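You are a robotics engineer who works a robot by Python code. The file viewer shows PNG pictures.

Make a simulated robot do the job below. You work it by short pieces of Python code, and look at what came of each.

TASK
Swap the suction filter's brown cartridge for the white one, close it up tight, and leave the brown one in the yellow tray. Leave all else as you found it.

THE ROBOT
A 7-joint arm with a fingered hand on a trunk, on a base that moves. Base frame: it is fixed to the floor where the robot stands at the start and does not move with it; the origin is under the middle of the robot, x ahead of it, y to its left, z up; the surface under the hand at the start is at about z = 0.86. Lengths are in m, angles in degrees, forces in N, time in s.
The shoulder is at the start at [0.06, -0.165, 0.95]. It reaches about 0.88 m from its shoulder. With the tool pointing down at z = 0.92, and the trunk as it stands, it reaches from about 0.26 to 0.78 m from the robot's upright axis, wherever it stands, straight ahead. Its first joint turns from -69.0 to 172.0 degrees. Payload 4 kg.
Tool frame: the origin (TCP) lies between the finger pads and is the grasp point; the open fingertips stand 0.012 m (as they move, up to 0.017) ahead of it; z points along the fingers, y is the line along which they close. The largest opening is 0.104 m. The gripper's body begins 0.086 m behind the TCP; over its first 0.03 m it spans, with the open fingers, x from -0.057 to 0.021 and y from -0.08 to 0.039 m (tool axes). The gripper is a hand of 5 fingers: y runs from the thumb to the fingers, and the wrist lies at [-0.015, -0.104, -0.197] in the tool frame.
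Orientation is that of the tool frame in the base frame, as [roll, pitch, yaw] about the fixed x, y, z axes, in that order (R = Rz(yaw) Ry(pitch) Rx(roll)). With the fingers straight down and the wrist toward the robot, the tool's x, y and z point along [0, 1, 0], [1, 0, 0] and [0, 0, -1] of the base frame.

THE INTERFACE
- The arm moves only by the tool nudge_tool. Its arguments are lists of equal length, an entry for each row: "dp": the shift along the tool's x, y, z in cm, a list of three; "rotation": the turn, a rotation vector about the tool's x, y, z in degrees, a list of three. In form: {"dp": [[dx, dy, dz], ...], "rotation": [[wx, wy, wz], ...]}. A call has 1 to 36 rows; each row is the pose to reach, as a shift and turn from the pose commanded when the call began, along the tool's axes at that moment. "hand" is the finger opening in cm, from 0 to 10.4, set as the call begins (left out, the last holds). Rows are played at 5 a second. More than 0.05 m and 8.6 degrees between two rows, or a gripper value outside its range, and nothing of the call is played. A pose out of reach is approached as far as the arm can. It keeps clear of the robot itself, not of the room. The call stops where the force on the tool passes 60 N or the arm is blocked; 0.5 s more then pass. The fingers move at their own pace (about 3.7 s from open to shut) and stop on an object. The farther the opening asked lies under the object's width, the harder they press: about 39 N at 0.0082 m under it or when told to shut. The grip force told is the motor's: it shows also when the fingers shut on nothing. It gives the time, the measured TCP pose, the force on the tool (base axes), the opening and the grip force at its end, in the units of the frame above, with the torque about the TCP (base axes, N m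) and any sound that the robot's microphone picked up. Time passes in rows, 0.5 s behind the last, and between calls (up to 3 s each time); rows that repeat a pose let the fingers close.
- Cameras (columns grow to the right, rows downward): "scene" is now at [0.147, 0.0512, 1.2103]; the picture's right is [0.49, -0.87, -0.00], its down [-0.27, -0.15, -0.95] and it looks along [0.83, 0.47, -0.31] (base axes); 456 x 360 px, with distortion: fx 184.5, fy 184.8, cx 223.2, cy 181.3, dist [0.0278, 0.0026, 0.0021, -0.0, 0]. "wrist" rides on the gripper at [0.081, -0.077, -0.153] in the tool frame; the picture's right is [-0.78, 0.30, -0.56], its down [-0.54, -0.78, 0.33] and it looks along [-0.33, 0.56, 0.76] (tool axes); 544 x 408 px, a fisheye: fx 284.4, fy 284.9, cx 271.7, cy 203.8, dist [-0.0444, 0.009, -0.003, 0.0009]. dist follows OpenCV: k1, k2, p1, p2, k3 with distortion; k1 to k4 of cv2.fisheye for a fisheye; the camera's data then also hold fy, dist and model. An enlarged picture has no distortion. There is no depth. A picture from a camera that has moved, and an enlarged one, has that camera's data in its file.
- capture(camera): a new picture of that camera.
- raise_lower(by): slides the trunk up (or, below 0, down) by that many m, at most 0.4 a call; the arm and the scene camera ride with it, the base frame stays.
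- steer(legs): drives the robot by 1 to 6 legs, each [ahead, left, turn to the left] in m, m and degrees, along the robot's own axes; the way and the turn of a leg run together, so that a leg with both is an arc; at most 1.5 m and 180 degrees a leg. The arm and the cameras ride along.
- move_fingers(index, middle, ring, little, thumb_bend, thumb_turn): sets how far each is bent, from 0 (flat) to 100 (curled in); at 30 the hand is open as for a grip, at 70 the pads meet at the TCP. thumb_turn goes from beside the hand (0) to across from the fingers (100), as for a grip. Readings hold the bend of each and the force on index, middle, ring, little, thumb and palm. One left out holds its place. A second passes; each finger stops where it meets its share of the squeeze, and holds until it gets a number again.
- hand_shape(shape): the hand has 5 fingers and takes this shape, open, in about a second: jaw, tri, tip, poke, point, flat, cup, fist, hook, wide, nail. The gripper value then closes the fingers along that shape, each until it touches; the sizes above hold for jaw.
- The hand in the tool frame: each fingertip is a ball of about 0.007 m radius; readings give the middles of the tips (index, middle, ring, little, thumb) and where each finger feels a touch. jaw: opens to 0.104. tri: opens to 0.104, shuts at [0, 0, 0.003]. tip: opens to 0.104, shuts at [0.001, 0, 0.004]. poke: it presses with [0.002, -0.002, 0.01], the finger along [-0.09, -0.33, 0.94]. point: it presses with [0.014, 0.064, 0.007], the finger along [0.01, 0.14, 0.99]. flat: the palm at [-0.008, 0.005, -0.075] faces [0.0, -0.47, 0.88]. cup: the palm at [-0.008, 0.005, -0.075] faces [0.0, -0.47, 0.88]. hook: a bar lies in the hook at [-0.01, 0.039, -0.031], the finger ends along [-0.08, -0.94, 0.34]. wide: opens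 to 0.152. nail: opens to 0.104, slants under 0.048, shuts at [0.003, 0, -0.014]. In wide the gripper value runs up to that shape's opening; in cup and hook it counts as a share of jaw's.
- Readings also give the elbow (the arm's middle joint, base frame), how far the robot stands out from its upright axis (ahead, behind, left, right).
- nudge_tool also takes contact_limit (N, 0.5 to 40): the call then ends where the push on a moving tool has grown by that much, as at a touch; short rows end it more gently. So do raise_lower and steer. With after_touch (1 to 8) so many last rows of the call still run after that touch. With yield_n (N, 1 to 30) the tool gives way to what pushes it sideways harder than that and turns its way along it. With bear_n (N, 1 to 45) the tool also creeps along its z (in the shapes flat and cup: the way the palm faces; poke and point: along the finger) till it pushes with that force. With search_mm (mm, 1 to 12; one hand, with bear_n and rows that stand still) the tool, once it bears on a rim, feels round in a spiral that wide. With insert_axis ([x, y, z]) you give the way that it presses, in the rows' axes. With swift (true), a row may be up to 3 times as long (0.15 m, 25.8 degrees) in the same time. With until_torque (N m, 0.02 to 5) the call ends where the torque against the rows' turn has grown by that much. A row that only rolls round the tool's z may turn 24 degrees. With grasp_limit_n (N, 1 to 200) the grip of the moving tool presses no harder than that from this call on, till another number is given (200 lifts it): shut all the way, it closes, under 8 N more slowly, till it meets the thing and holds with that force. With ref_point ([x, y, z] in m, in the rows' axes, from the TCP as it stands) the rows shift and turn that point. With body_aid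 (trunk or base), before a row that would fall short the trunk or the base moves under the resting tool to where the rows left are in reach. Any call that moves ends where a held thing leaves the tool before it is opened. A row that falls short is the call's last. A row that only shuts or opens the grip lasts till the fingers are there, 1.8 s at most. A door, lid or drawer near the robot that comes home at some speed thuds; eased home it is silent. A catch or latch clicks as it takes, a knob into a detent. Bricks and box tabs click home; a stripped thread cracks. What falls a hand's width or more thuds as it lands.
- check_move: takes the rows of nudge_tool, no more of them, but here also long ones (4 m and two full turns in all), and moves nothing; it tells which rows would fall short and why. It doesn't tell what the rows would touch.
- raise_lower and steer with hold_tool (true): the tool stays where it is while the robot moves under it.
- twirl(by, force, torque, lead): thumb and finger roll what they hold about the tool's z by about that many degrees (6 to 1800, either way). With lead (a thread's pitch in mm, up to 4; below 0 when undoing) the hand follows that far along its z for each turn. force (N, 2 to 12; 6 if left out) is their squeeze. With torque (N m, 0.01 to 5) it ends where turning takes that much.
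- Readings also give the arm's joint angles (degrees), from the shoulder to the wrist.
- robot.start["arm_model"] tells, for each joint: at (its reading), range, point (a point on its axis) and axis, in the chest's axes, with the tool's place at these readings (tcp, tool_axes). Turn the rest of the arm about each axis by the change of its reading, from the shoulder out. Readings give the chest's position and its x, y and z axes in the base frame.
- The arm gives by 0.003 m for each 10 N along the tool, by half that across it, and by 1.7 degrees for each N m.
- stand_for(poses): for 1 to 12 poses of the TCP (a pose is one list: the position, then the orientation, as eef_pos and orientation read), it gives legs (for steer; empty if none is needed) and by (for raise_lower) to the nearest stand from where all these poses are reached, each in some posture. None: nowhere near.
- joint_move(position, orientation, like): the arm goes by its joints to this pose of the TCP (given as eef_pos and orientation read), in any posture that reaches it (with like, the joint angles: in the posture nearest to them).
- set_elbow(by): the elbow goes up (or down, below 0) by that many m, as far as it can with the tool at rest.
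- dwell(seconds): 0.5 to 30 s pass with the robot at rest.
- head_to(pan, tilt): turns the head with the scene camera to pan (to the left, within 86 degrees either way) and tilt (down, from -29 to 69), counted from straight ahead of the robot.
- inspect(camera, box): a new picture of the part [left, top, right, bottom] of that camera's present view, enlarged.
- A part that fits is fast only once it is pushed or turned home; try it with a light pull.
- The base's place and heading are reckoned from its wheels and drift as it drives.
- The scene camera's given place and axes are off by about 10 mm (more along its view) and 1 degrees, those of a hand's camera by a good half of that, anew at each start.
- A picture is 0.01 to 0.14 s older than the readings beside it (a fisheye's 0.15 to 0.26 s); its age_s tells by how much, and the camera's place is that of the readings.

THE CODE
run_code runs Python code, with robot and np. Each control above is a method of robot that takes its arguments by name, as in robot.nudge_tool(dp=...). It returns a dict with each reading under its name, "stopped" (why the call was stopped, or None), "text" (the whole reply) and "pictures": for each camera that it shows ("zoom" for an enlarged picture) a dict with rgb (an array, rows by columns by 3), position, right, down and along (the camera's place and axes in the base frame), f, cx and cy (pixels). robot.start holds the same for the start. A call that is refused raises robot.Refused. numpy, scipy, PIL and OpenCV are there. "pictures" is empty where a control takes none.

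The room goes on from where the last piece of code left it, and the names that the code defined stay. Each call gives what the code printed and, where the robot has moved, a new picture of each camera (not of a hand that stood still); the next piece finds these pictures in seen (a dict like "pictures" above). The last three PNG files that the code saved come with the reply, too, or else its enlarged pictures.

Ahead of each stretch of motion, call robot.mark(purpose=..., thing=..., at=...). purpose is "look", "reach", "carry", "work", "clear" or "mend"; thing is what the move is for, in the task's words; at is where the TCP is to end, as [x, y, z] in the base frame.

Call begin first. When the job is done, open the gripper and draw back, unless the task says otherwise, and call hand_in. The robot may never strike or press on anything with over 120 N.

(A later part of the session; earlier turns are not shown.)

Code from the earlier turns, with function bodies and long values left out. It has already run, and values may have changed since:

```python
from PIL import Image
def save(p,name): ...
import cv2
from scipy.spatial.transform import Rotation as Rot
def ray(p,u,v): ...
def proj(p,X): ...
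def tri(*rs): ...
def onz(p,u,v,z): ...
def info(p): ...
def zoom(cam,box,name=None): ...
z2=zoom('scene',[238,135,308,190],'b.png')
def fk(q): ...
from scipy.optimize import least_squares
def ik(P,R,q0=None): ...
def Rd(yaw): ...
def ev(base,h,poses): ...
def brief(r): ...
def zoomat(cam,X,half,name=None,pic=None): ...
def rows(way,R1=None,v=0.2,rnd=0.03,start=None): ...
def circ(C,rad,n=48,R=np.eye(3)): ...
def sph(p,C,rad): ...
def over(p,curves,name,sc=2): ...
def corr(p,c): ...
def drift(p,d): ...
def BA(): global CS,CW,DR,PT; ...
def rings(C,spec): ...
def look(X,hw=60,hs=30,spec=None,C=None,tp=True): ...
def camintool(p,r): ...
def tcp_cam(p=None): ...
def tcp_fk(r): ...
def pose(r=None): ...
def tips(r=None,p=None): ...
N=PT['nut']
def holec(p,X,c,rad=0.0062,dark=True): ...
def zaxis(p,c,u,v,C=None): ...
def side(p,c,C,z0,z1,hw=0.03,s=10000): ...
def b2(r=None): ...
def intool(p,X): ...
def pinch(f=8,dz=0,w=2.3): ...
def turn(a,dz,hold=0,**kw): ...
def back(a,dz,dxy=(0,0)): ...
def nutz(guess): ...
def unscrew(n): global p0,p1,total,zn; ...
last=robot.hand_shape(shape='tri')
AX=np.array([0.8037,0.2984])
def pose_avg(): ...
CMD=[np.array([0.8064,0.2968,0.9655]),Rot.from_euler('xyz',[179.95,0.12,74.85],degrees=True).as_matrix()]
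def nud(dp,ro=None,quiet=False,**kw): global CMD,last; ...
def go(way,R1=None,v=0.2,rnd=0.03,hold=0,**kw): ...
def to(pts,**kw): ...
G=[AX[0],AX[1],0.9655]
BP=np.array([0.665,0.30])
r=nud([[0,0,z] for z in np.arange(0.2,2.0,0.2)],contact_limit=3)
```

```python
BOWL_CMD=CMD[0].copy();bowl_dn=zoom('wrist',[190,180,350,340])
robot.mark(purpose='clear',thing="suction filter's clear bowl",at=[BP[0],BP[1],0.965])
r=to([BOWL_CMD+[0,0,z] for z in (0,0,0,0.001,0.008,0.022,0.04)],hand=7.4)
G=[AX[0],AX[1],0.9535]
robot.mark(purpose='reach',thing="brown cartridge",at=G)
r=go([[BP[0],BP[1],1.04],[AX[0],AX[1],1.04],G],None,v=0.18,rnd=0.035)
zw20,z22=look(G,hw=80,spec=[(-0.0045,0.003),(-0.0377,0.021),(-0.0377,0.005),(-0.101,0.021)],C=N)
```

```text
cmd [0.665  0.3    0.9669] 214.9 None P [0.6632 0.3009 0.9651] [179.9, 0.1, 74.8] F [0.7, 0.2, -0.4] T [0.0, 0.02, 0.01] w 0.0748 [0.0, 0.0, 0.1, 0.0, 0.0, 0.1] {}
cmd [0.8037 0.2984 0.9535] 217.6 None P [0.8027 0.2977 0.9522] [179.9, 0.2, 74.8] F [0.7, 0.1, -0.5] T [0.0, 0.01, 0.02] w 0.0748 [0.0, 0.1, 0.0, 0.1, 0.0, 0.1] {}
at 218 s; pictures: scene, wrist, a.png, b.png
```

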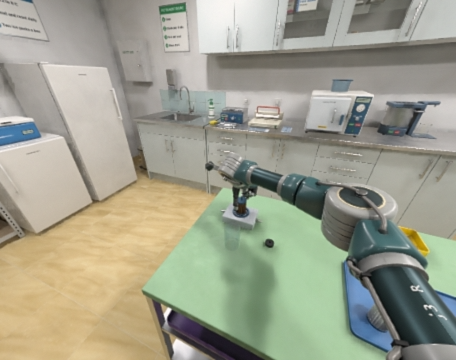

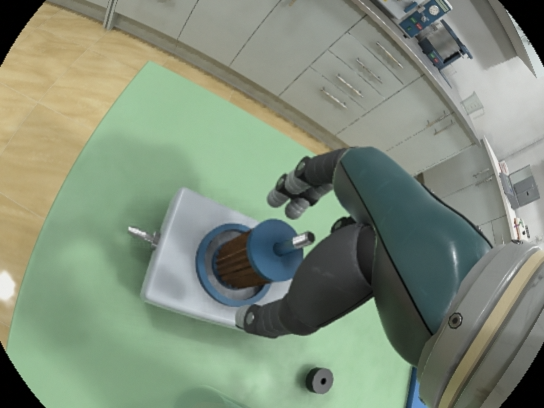

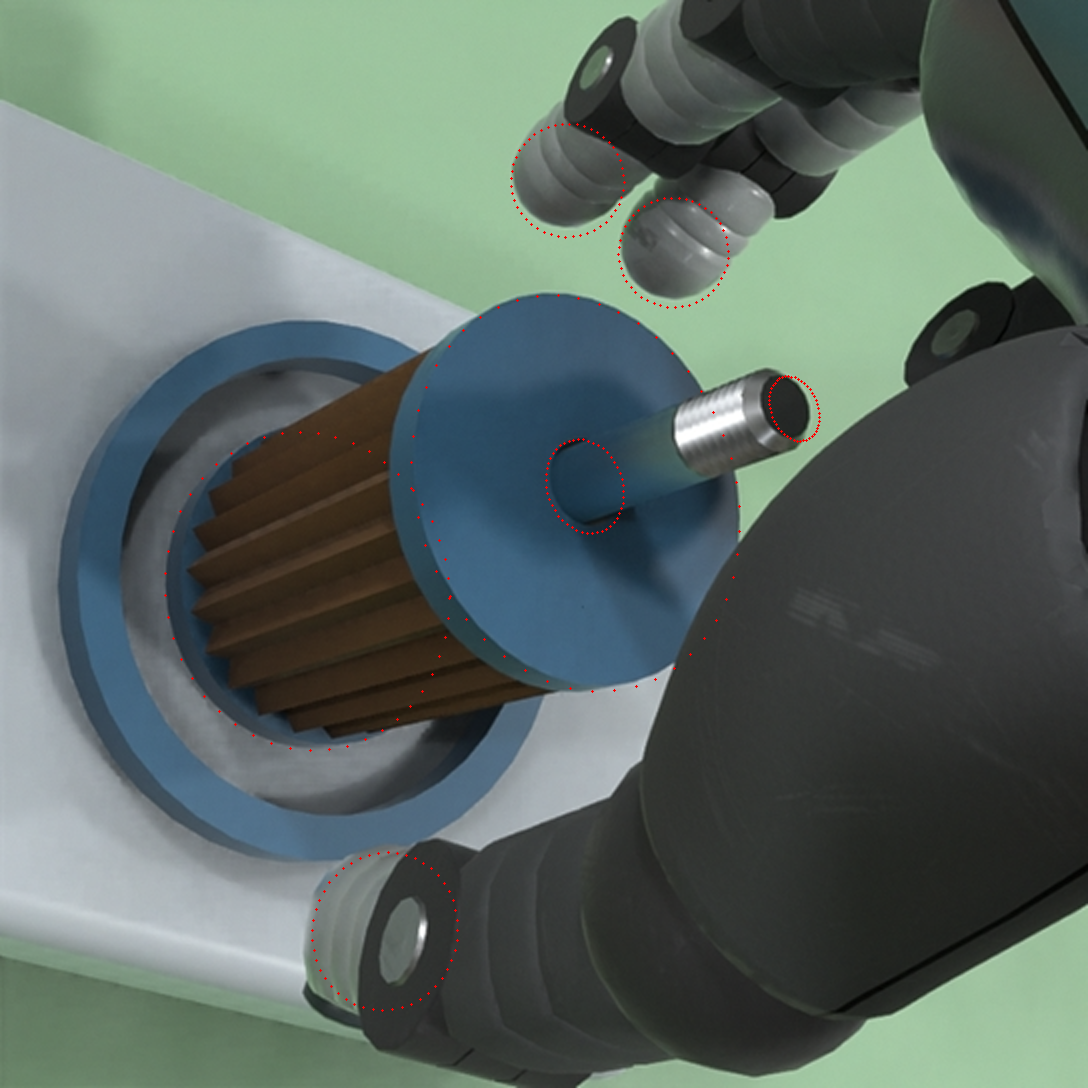

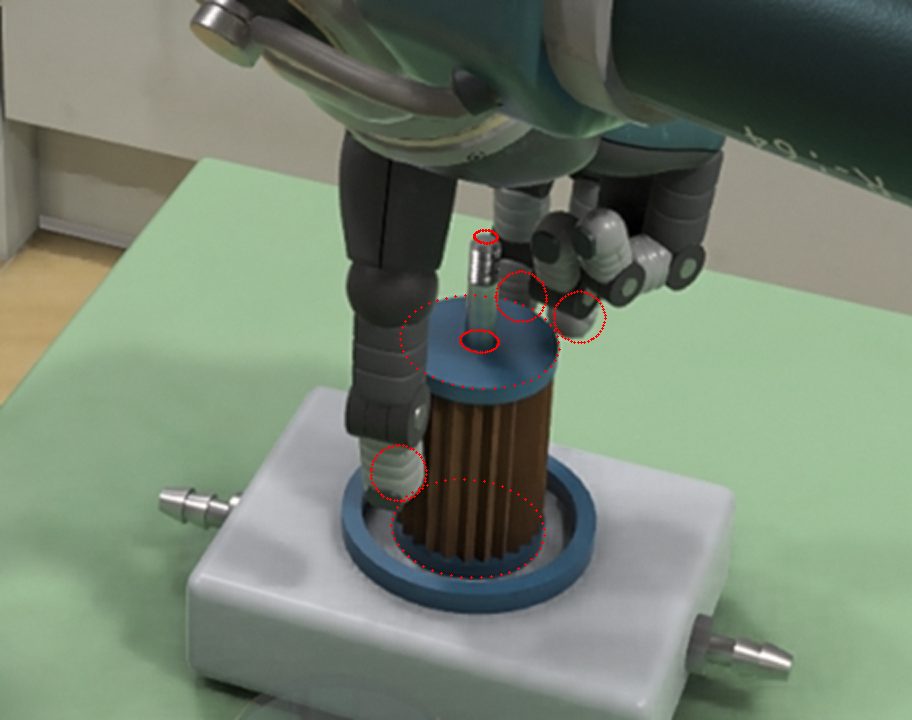

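```python
r=nud([[0,0,0]],hand=3.2,grasp_limit_n=10);print(r['fingertips'],r.get('touch'))
if r['finger forces'][4]<5: r=nud([[0,0,0]]*2)
CB=[190,180,350,340]
cart_ref=zoom('wrist',CB);cart_ref_r=last
q2=drift(corr(z2,CS),DR)
rim=[onz(q2,u,v,0.894) for u,v in [(114,174),(360,180),(322,116),(102,111)]];print(rim,np.mean(rim,0),onz(q2,113,223,0.861))
robot.mark(purpose='carry',thing="brown cartridge",at=[0.845,-0.235,0.918])
if r['finger forces'][4]>5:
    r=to([[AX[0]+0.001*min(1,z/0.01),AX[1]-0.001*min(1,z/0.01),0.9535+z] for z in (0.001,0.003,0.007,0.013,0.021,0.031,0.042,0.054,0.066,0.078,0.09,0.101,0.109,0.113)])
cart_up=zoom('wrist',CB)
zw21,z23=look([N[0],N[1],1.0],hw=80,hs=45)
```

```text
cmd [0.8037 0.2984 0.9535] 219.3 None P [0.8032 0.2974 0.952 ] [179.8, 0.1, 74.8] F [0.88, -0.02, 0.2] T [0.01, -0.01, 0.03] w 0.0342 [5.7, 5.5, 0.0, 0.1, 8.5, 0.0] {}
[[0.0091, 0.0248, 0.0039], [-0.0084, 0.0257, 0.004], [-0.024, -0.0073, -0.0607], [-0.0362, -0.0073, -0.0678], [0.0006, -0.0251, 0.0033]] [[0.0067, 0.0202, 0.0047], [-0.0078, 0.0198, 0.0045], None, None, [-0.0002, -0.0207, 0.0026]]
[array([ 0.8154, -0.1664,  0.894 ]), array([ 0.7992, -0.3127,  0.894 ]), array([ 0.9032, -0.3264,  0.894 ]), array([ 0.9199, -0.1794,  0.894 ])] [ 0.8594 -0.2462  0.894 ] [ 0.8148 -0.1686  0.861 ]
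cmd [0.8047 0.2974 1.0665] 222.5 None P [0.8037 0.2992 1.0662] [-180.0, 0.2, 74.8] F [-0.1, -0.5, 0.3] T [-0.01, 0.0, -0.01] w 0.0337 [4.9, 4.6, 0.0, 0.0, 9.4, 0.0] {}
at 223 s; pictures: scene, wrist, a.png, b.png
```

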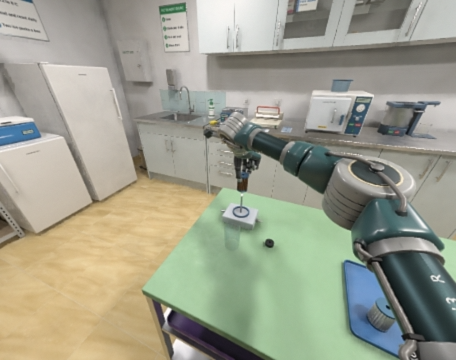

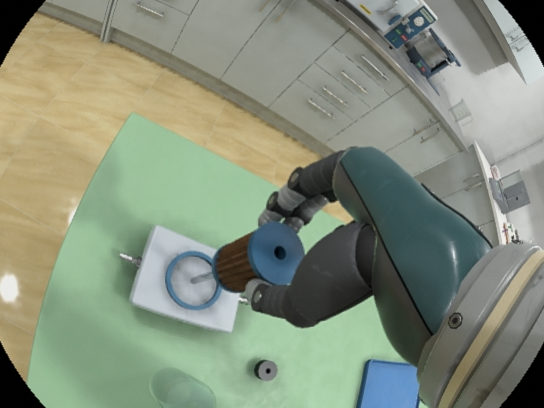

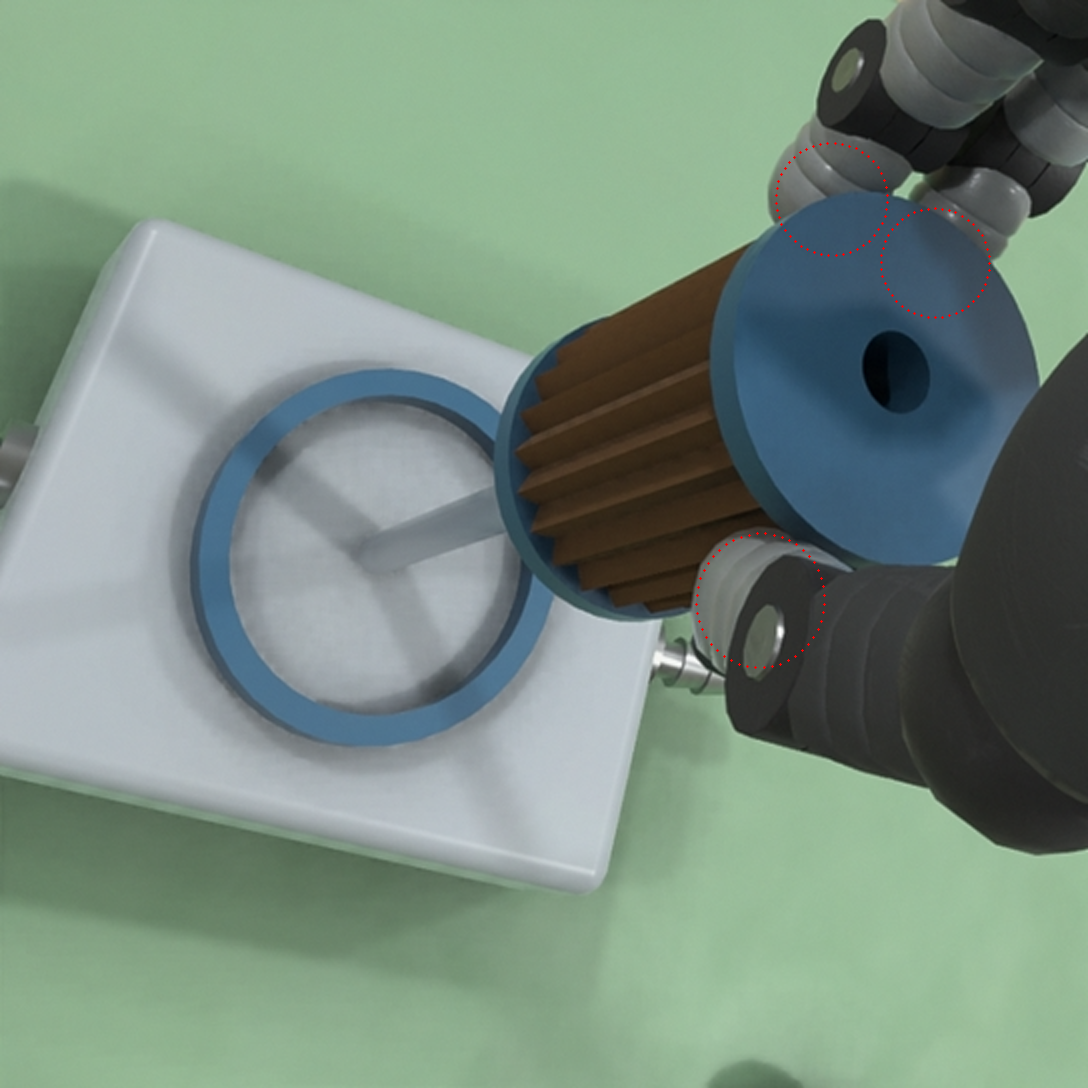

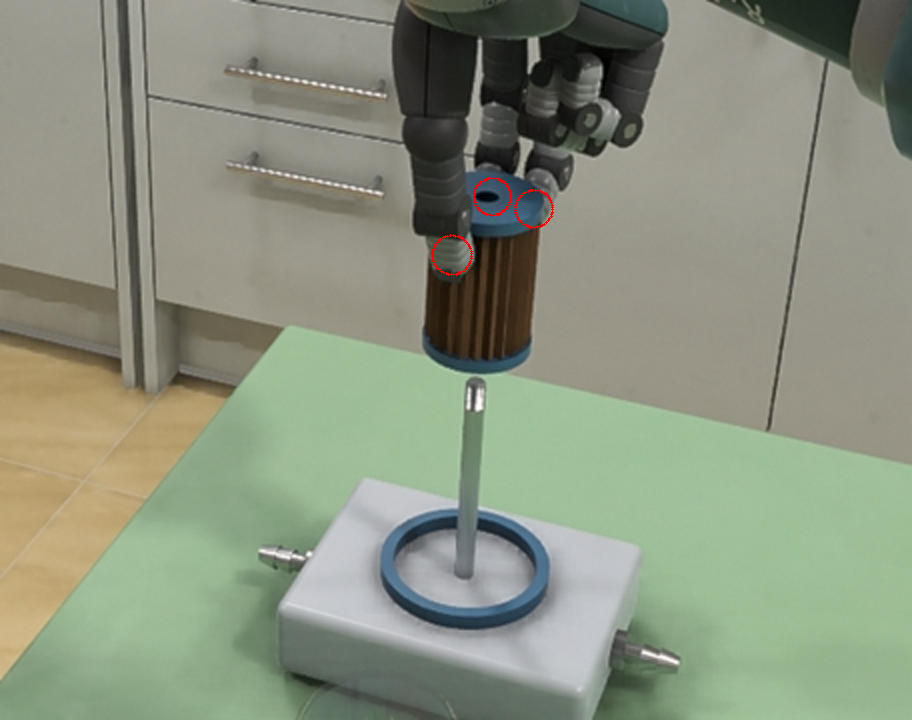

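```python
YP=np.array([0.856,-0.228])
way=[[0.805,0.2,1.068],[YP[0],YP[1],1.0],[YP[0],YP[1],0.93]]
dp,ro=rows(way,Rd(68),0.25,0.06,tuple(CMD));c=robot.check_move(dp=dp,rotation=ro)['text'];print(c,len(dp))
if c.startswith('every'):
    robot.mark(purpose='carry',thing="brown cartridge",at=[YP[0],YP[1],0.918])
    r=go(way,Rd(68),v=0.24,rnd=0.06)
    zw22,z24=look(pose()[0]-[0,0,0.03],hw=110,hs=45,tp=False)
```

```text
every row is in reach
fingertips at the last pose, as now bent (base frame): [[0.881, -0.227, 0.926], [0.876, -0.244, 0.926], [0.843, -0.248, 0.995], [0.838, -0.259, 0.999], [0.832, -0.218, 0.926]] 18
cmd [ 0.856 -0.228  0.93 ] 227.0 None P [ 0.8582 -0.2269  0.9283] [179.9, 0.0, 68.2] F [-0.1, 0.9, -0.9] T [0.0, 0.04, 0.01] w 0.0349 [4.8, 4.7, 0.1, 0.0, 9.4, 0.0] {}
at 227 s; pictures: scene, wrist, a.png, b.png
```

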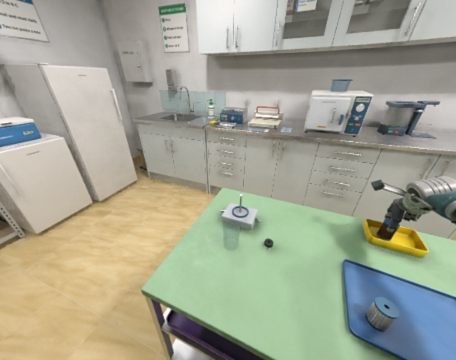

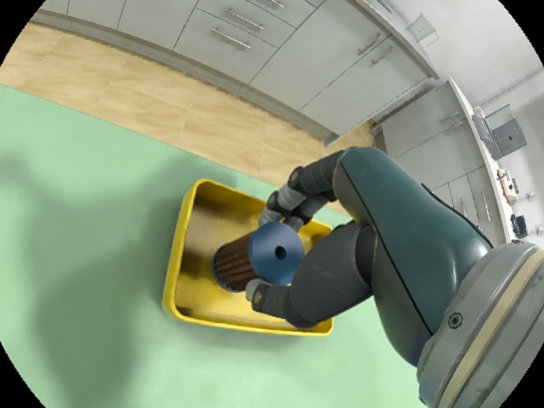

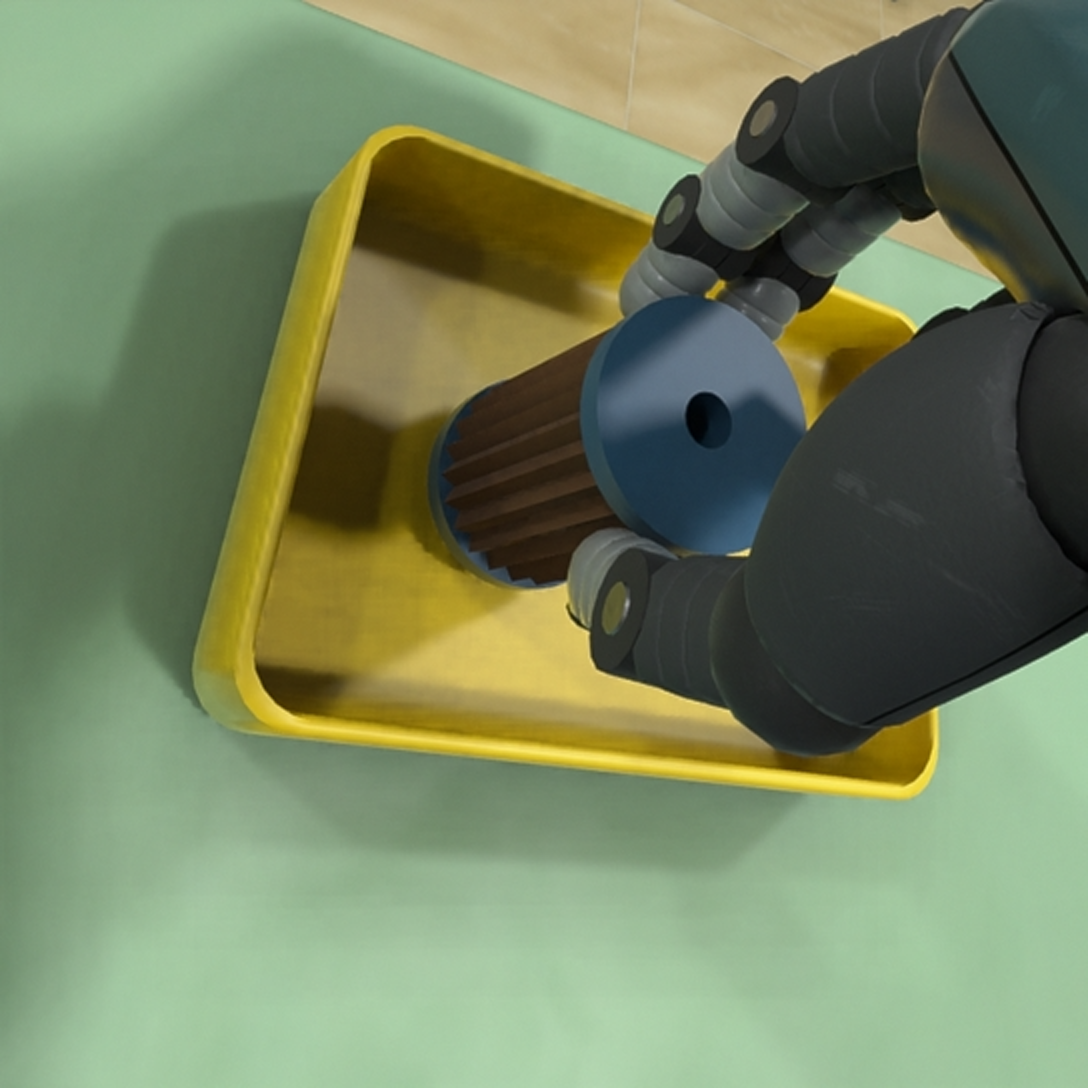

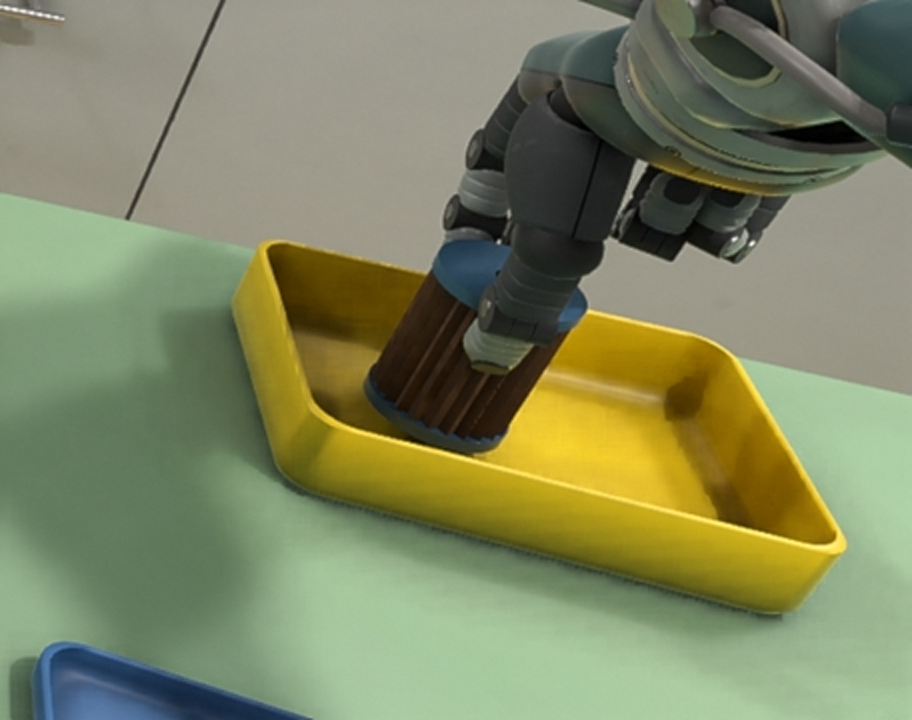

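```python
rod_s=zoomat('scene',[N[0],N[1],0.9977],30)
z25=zoomat('scene',[0.54,-0.097,0.905],40)
r=nud([[0,0,z] for z in np.arange(0.2,2.0,0.2)],contact_limit=3)
u,v=holec(z25,PT['wt'],CS,rad=0.008);WT=onz(corr(z25,CS),u,v,0.9275);print(u,v,WT)
if r['stopped']:
    C0=CMD[0].copy()
    robot.mark(purpose='clear',thing="brown cartridge",at=list(C0+[0,0,0.035]))
    r=to([C0+[0,0,z] for z in (0,0,0,0.001,0.008,0.02,0.035)],hand=6.6)
    robot.mark(purpose='reach',thing="white cartridge",at=[WT[0],WT[1],0.918])
    way=[[C0[0],C0[1],0.985],[WT[0],WT[1],0.985],[WT[0],WT[1],0.95]]
    dp,ro=rows(way,Rd(75),0.22,0.03,tuple(CMD));c=robot.check_move(dp=dp,rotation=ro)['text'];print(c,len(dp))
    if c.startswith('every'):
        r=go(way,Rd(75),v=0.22,rnd=0.03)
        zw23,z26=look(WT,hw=80,hs=45,spec=[(0,0.021),(0,0.0045),(-0.063,0.021)],C=WT)
```

```text
cmd [ 0.856  -0.228   0.9179] 229.2 stopped in row 9: the force on the tool changed by as much as was asked; the commanded pose now lies on the row's line, as far along as the tool got P [ 0.857 -0.227  0.917] [179.9, 0.0, 68.2] F [0.4, -0.6, 1.5] T [0.03, 0.01, 0.01] w 0.0354 [5.1, 4.7, 0.0, 0.1, 9.0, 0.1] {}
246.52069593307027 135.58028661901488 [ 0.5441 -0.0998  0.9275]
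cmd [ 0.856  -0.228   0.9529] 232.4 None P [ 0.8573 -0.2257  0.9518] [179.9, 0.1, 68.2] F [-0.2, 0.7, 0.2] T [0.0, -0.01, -0.03] w 0.0655 [0.0, 0.0, 0.0, 0.1, 0.0, 0.0] {}
every row is in reach
fingertips at the last pose, as now bent (base frame): [[0.585, -0.102, 0.945], [0.581, -0.118, 0.945], [0.531, -0.122, 1.004], [0.527, -0.132, 1.011], [0.504, -0.088, 0.946]] 14
cmd [ 0.5441 -0.0998  0.95  ] 236.4 None P [ 0.5434 -0.0999  0.9506] [179.8, 0.1, 75.3] F [0.0, 0.3, 0.9] T [0.02, -0.01, 0.0] w 0.0655 [0.1, 0.0, 0.0, 0.1, 0.0, 0.0] {}
at 236 s; pictures: scene, wrist, a.png, b.png
```

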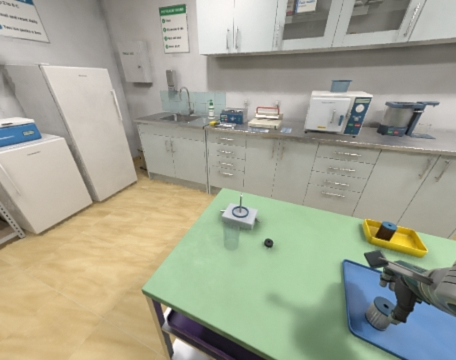

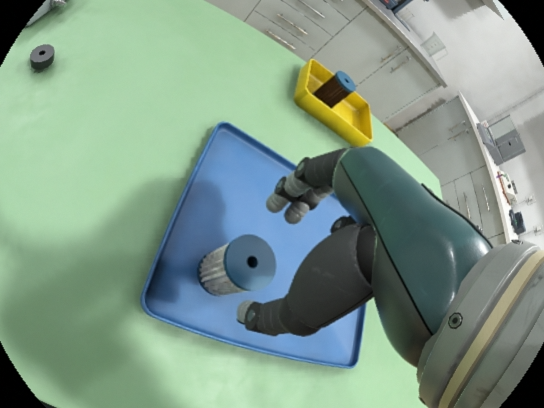

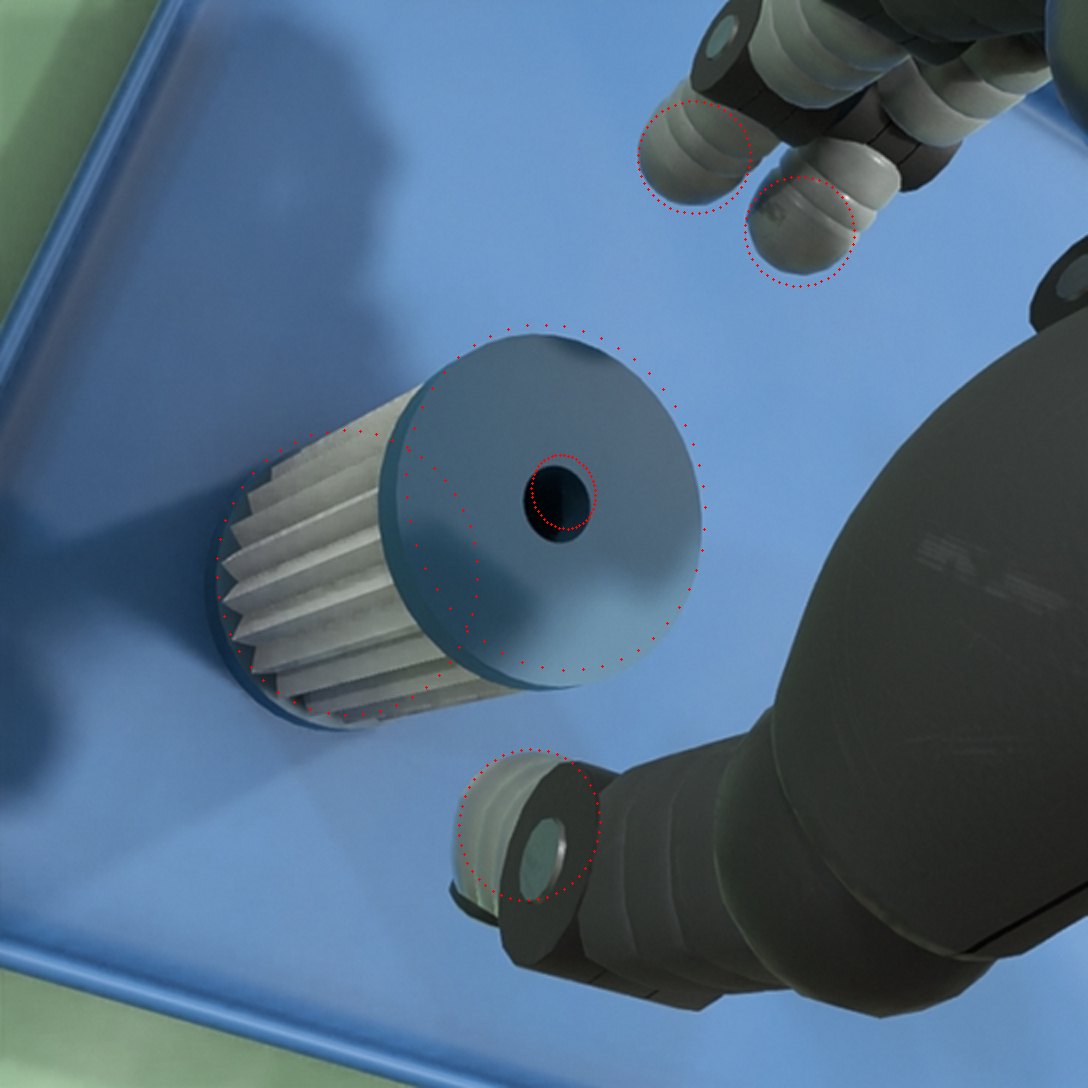

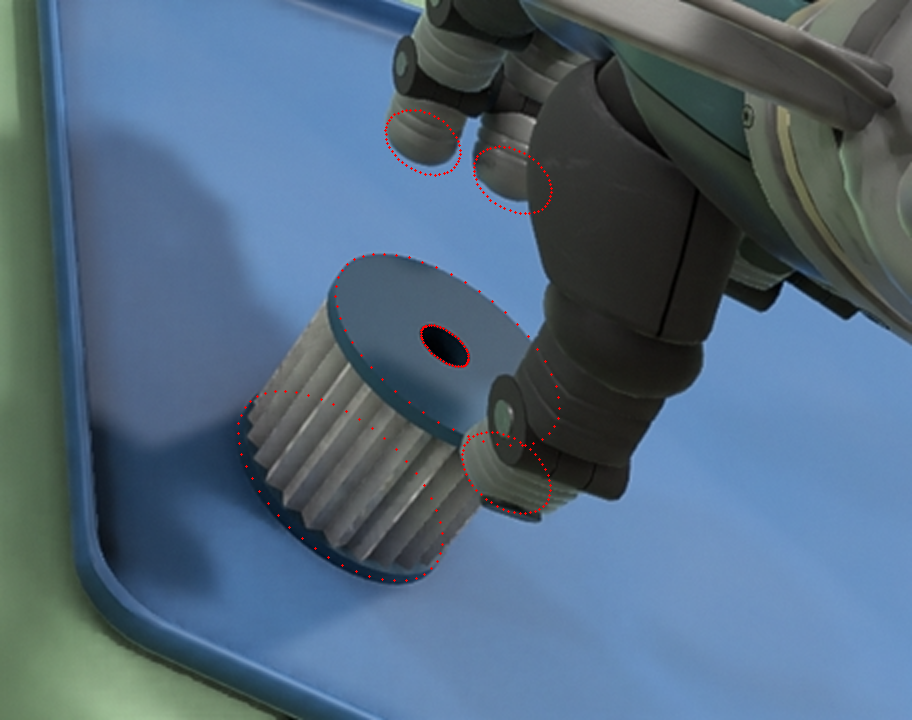

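```python
X,e=tri(ray(corr(zw23,CW),278.2,251.6),ray(corr(z26,CS),222,172.6));print(X,e,onz(corr(zw23,CW),278.2,251.6,0.9275))
Xw=onz(corr(zw23,CW),278.2,251.6,0.928)
G=CMD[0]+Xw-pose()[0];G[2]=0.9185;print(G)
r=go([[G[0],G[1],0.94],G],None,v=0.08)
r=nud([[0,0,0]],hand=3.2,grasp_limit_n=12);print(r['fingertips'],r.get('touch'))
white_g=zoom('wrist',CB)
Image.fromarray(np.hstack([cart_up['rgb'],white_g['rgb']])).save('a.png')
Image.fromarray((cart_up['rgb']//2+white_g['rgb']//2)).resize((1088,1088)).save('b.png')
```

```text
[ 0.5412 -0.0972  0.9313] [0.00015853962108986597, 0.00015853962108991693] [ 0.5424 -0.0991  0.9275]
[ 0.5429 -0.0987  0.9185]
cmd [ 0.5429 -0.0987  0.9185] 237.5 None P [ 0.5445 -0.0979  0.9162] [179.8, 0.1, 75.3] F [0.2, 0.6, -0.3] T [0.03, -0.01, 0.01] w 0.0655 [0.0, 0.1, 0.0, 0.0, 0.0, 0.0] {}
cmd [ 0.5429 -0.0987  0.9185] 239.3 None P [ 0.5446 -0.0982  0.9162] [179.8, 0.1, 75.3] F [0.1, -0.04, 0.15] T [-0.03, 0.02, -0.01] w 0.0357 [4.7, 6.0, 0.1, 0.0, 10.3, 0.1] {}
[[0.0095, 0.0234, 0.0036], [-0.009, 0.0253, 0.0034], [-0.0256, -0.0084, -0.0613], [-0.0359, -0.0086, -0.0671], [0.0006, -0.0248, 0.0029]] [[0.0066, 0.0199, 0.0037], [-0.0079, 0.0201, 0.0037], None, None, [0.0002, -0.0187, 0.0023]]
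at 239 s; pictures: scene, wrist, a.png, b.png
```

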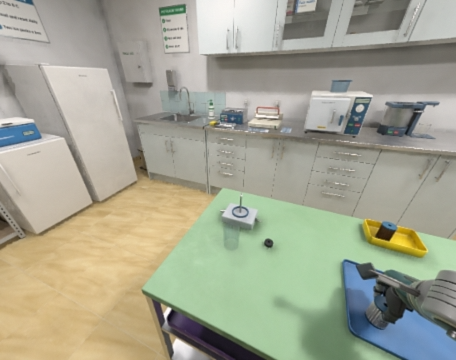

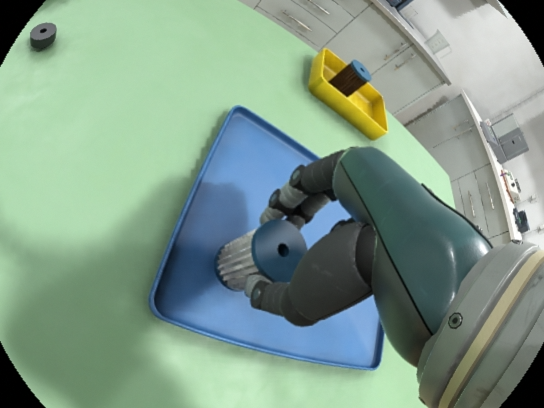

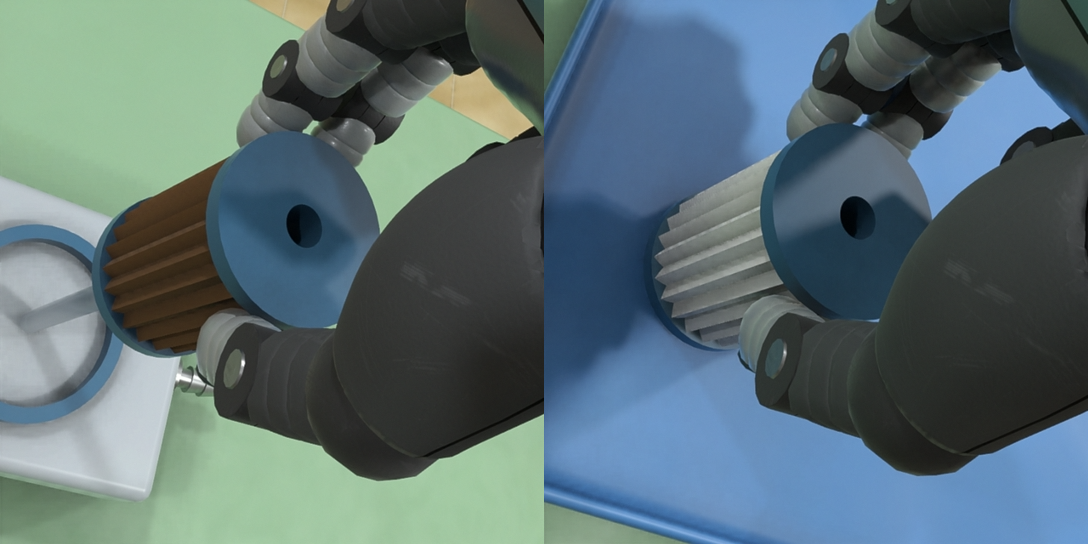

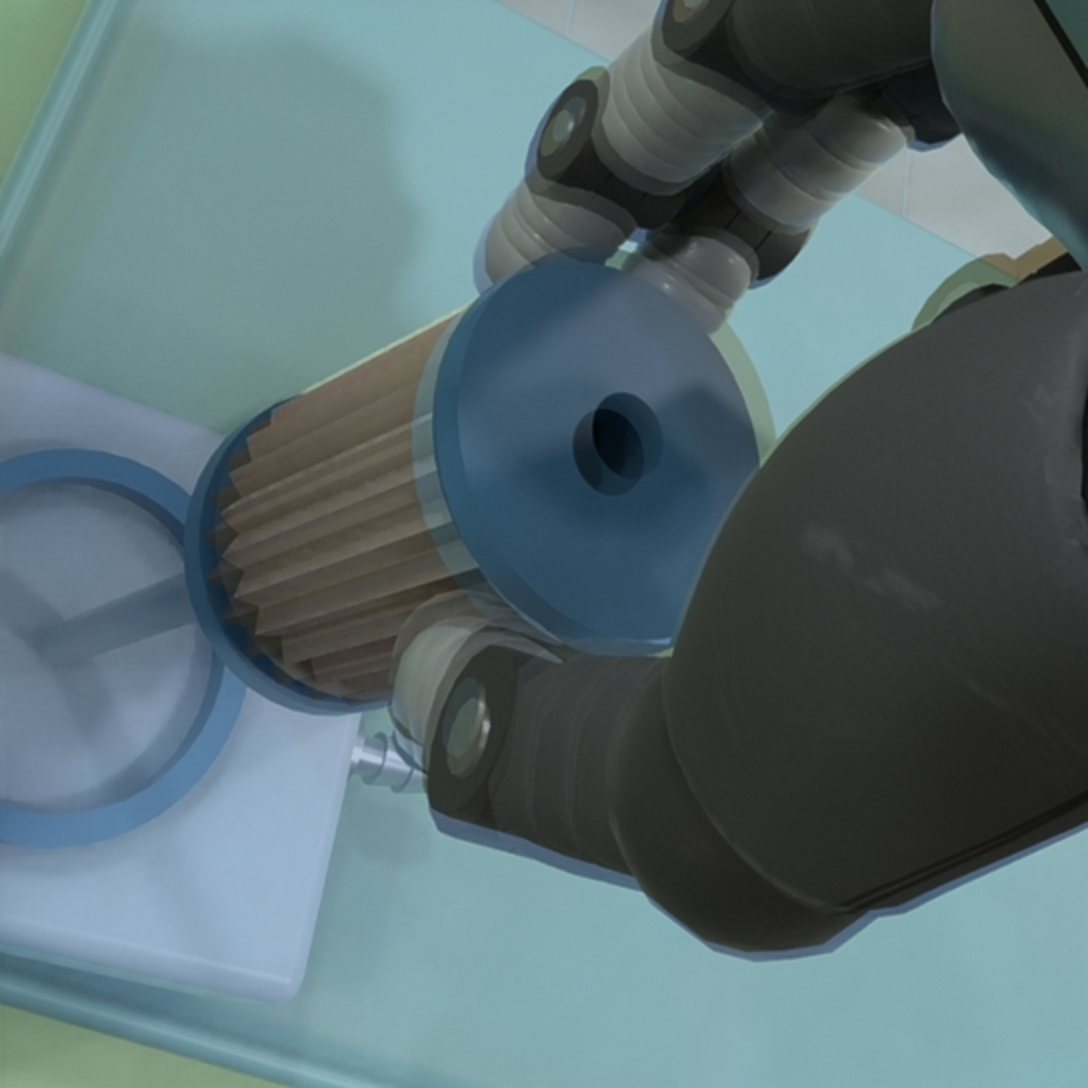

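```python
robot.mark(purpose='carry',thing="white cartridge",at=[AX[0],AX[1],1.056])
C0=CMD[0].copy()
way=[[C0[0],C0[1],1.0],[0.72,0.17,1.085],[AX[0],AX[1],1.085],[AX[0],AX[1],1.056]]
r=go(way,Rd(75),v=0.22,rnd=0.05)
white_up=zoom('wrist',CB)
z27=zoomat('scene',[N[0],N[1],1.02],30,'c.png')
Image.fromarray(np.hstack([cart_up['rgb'],white_up['rgb']])).save('a.png')
Image.fromarray(side(z27,CS,N,0.97,1.08,0.04,9000)).save('b.png')
```

```text
cmd [0.8037 0.2984 1.056 ] 243.8 None P [0.8051 0.3003 1.056 ] [179.9, 0.1, 75.3] F [0.9, -0.2, -0.3] T [-0.02, -0.02, -0.02] w 0.0351 [4.7, 5.6, 0.0, 0.0, 10.1, 0.1] {}
at 244 s; pictures: scene, wrist, c.png, a.png, b.png
```

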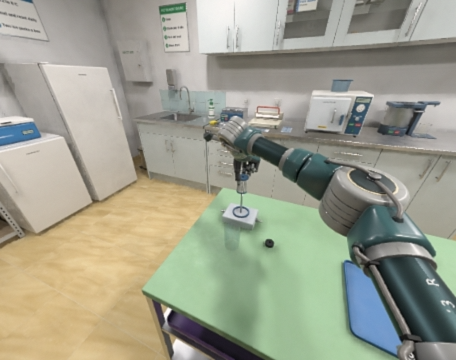

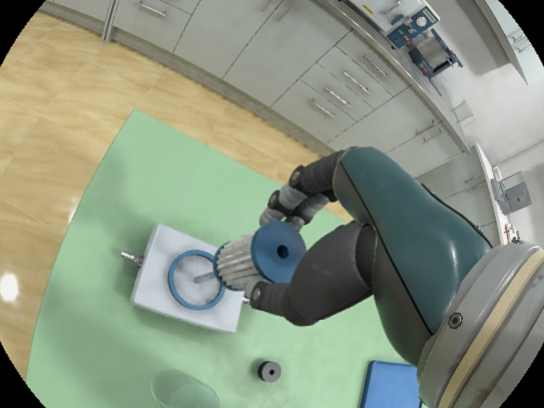

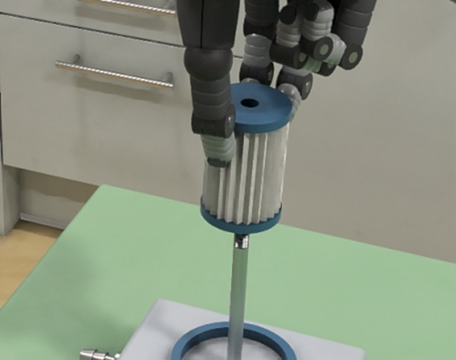

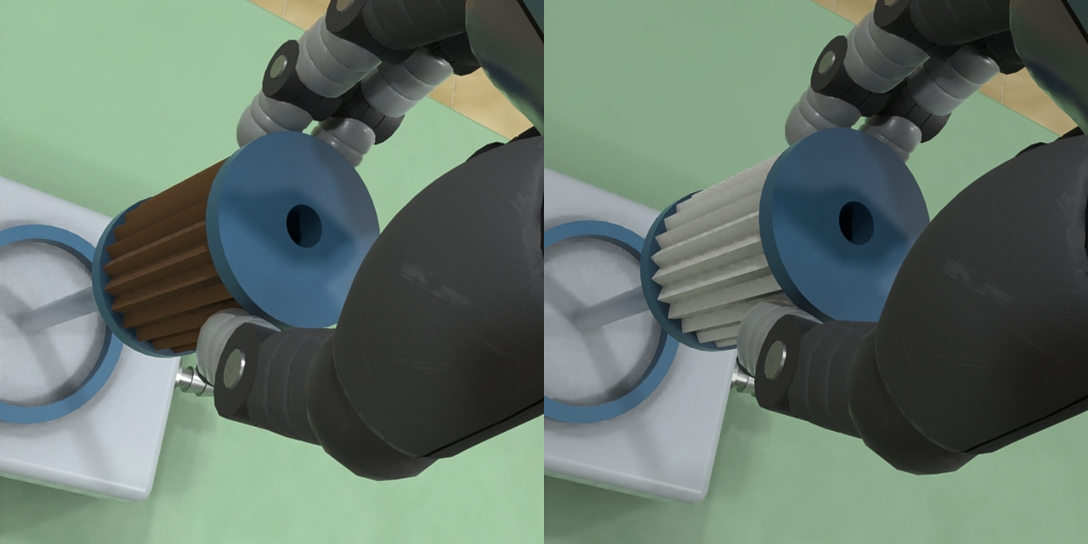

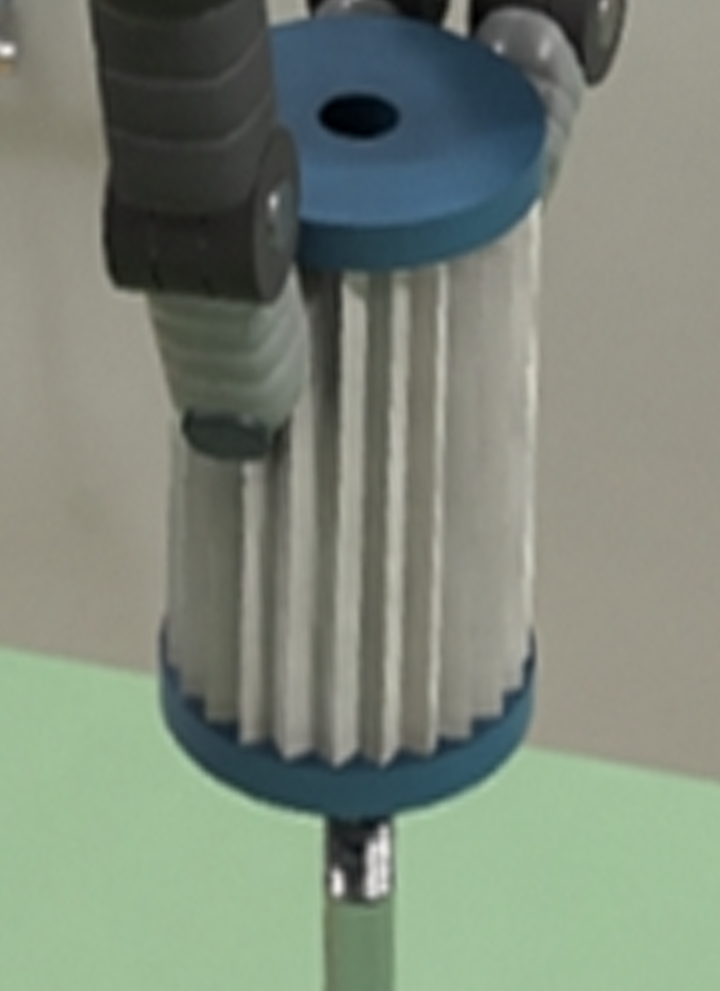

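```python
def top(p,c,C,z,hw=0.04,s=12000):
    q=corr(p,c);d=np.array([C[0],C[1],0])-q['position'];d[2]=0;d/=np.linalg.norm(d);e=np.array([d[1],-d[0],0])
    yy,xx=np.meshgrid(np.arange(hw,-hw,-1/s),np.arange(-hw,hw,1/s),indexing='ij')
    X=np.array([C[0],C[1],z])+xx[...,None]*e+yy[...,None]*d
    uv=proj(q,X.reshape(-1,3)).reshape(*xx.shape,2).astype(np.float32)
    return cv2.remap(p['rgb'],uv[...,0],uv[...,1],cv2.INTER_CUBIC),e,d
from scipy.ndimage import map_coordinates,gaussian_filter
def edgefit(p,c,C,rad,angs=None,win=0.002,fixr=False,n=120,name=None):
    q=corr(p,c);C=np.array(C,float);im=[gaussian_filter(p['rgb'][...,k].astype(float),0.8) for k in range(3)]
    d=C-q['position'];a0=np.arctan2(d[1],d[0])
    a=np.linspace(-180,180,n,endpoint=False) if angs is None else np.array(angs,float)
    a=a0+np.radians(a);U_=np.stack([np.cos(a),np.sin(a),0*a],1)
    for w in (win,win/2):
        t=np.linspace(-w,w,41);pts=[];wt=[]
        for u in U_:
            uv=proj(q,C+np.outer(rad+t,u))
            pr=np.stack([map_coordinates(i,[uv[:,1],uv[:,0]],order=1,mode='nearest') for i in im],1)
            g=np.linalg.norm(np.gradient(pr,axis=0),axis=1);k=g.argmax();pts.append(C+(rad+t[k])*u);wt.append(0<k<40)
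        pts=np.array(pts)[np.array(wt)]
        s=least_squares(lambda x:np.linalg.norm(pts[:,:2]-x[:2],axis=1)-(rad if fixr else x[2]),[C[0],C[1],rad],loss='cauchy',f_scale=0.00015,x_scale=0.001)
        C[:2]=s.x[:2];rad=rad if fixr else s.x[2]
    return C,rad,int((abs(s.fun)<0.0003).sum()),len(a)
ringC=edgefit(white_up,CW,[AX[0],AX[1],0.906],0.035,angs=np.r_[40:130:3,-130:-40:3],win=0.0025);print('ring',ringC)
wz=zoomat('wrist',[AX[0],AX[1],0.99],85)
ringC=edgefit(wz,CW,[AX[0],AX[1],0.906],0.035,angs=np.r_[50:310:3],win=0.0025);print('ring',ringC)
ringI=edgefit(wz,CW,[AX[0],AX[1],0.906],0.0295,angs=np.r_[80:280:3],win=0.0025);print('ring in',ringI)
topC=edgefit(wz,CW,[0.805,0.299,1.067],0.021,win=0.003,angs=np.r_[-10:100:3,-110:-80:3]);print('top',topC)
hC=edgefit(wz,CW,[0.805,0.299,1.067],0.0046,win=0.003);print('hole',hC)
botC=edgefit(wz,CW,[0.805,0.300,1.004],0.021,win=0.003,angs=np.r_[95:260:3]);print('bot',botC)
Image.fromarray(side(wz,CW,N,0.80,1.12,0.04,4000)).save('a.png')
over(corr(wz,CW),[circ(k[0],k[1]) for k in (ringC,ringI,topC,hC,botC)],'b.png')
```

```text
ring (array([0.8052, 0.2991, 0.906 ]), np.float64(0.035077666279068706), 48, 60)
ring (array([0.8047, 0.3002, 0.906 ]), np.float64(0.03529259998793284), 52, 87)
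ring in (array([0.8052, 0.2992, 0.906 ]), np.float64(0.029713183058786934), 61, 67)
top (array([0.806 , 0.2984, 1.067 ]), np.float64(0.02088008427112933), 31, 47)
hole (array([0.8056, 0.2982, 1.067 ]), np.float64(0.004625843167249267), 120, 120)
bot (array([0.8056, 0.3004, 1.004 ]), np.float64(0.02093843925571483), 49, 55)
at 244 s; pictures: a.png, b.png
```

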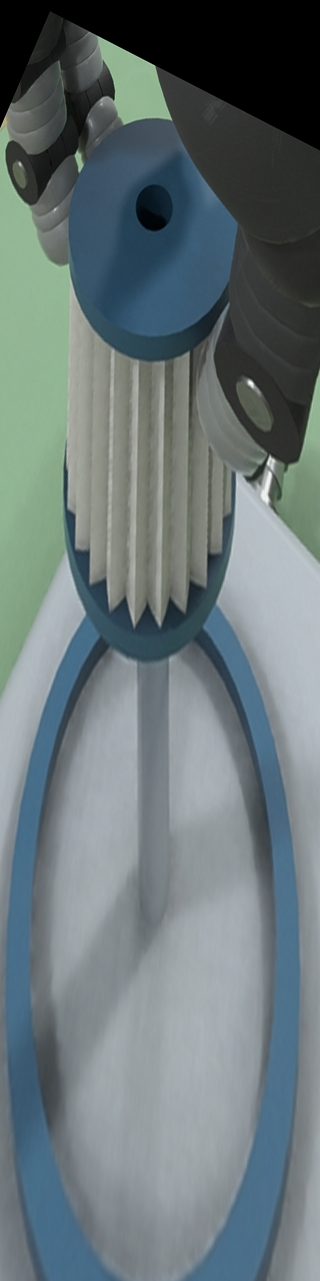

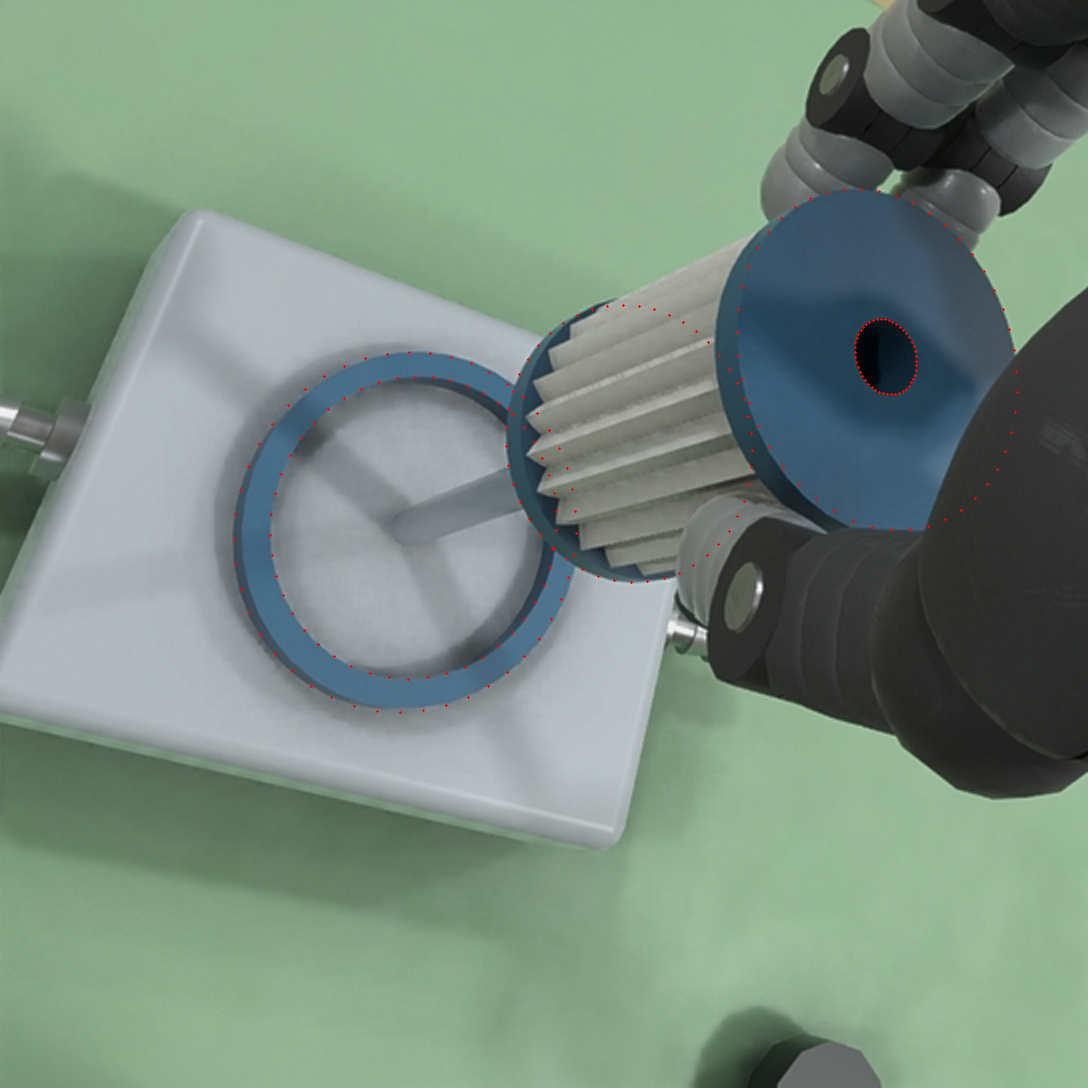

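```python
robot.mark(purpose='carry',thing="white cartridge",at=[AX[0],AX[1],0.951])
R1=Rot.from_euler('x',-1.1,degrees=True).as_matrix()@CMD[1]
rv=Rot.from_matrix(CMD[1].T@R1).as_rotvec(degrees=True)
C0=CMD[0]+[-0.0005,-0.0004,0]
zs=[0.001,0.003,0.005,0.007,0.009,0.011,0.013,0.016,0.019,0.023]
r=to([C0-[0,0,z] for z in zs],ro=[rv]*len(zs),contact_limit=4)
z28=zoomat('scene',[N[0],N[1],1.0],30)
Image.fromarray(side(z28,CS,N,0.95,1.07,0.04,8000)).save('b.png')
w=zoom('wrist',CB);Image.fromarray(np.hstack([white_up['rgb'],w['rgb']])).save('a.png')
```

```text
cmd [0.8032 0.298  1.033 ] 246.3 None P [0.8028 0.2994 1.0328] [179.5, 1.0, 75.3] F [0.2, 0.1, -0.1] T [-0.05, 0.02, 0.05] w 0.0351 [4.8, 5.7, 0.0, 0.1, 10.2, 0.0] {}
at 246 s; pictures: scene, wrist, b.png, a.png
```

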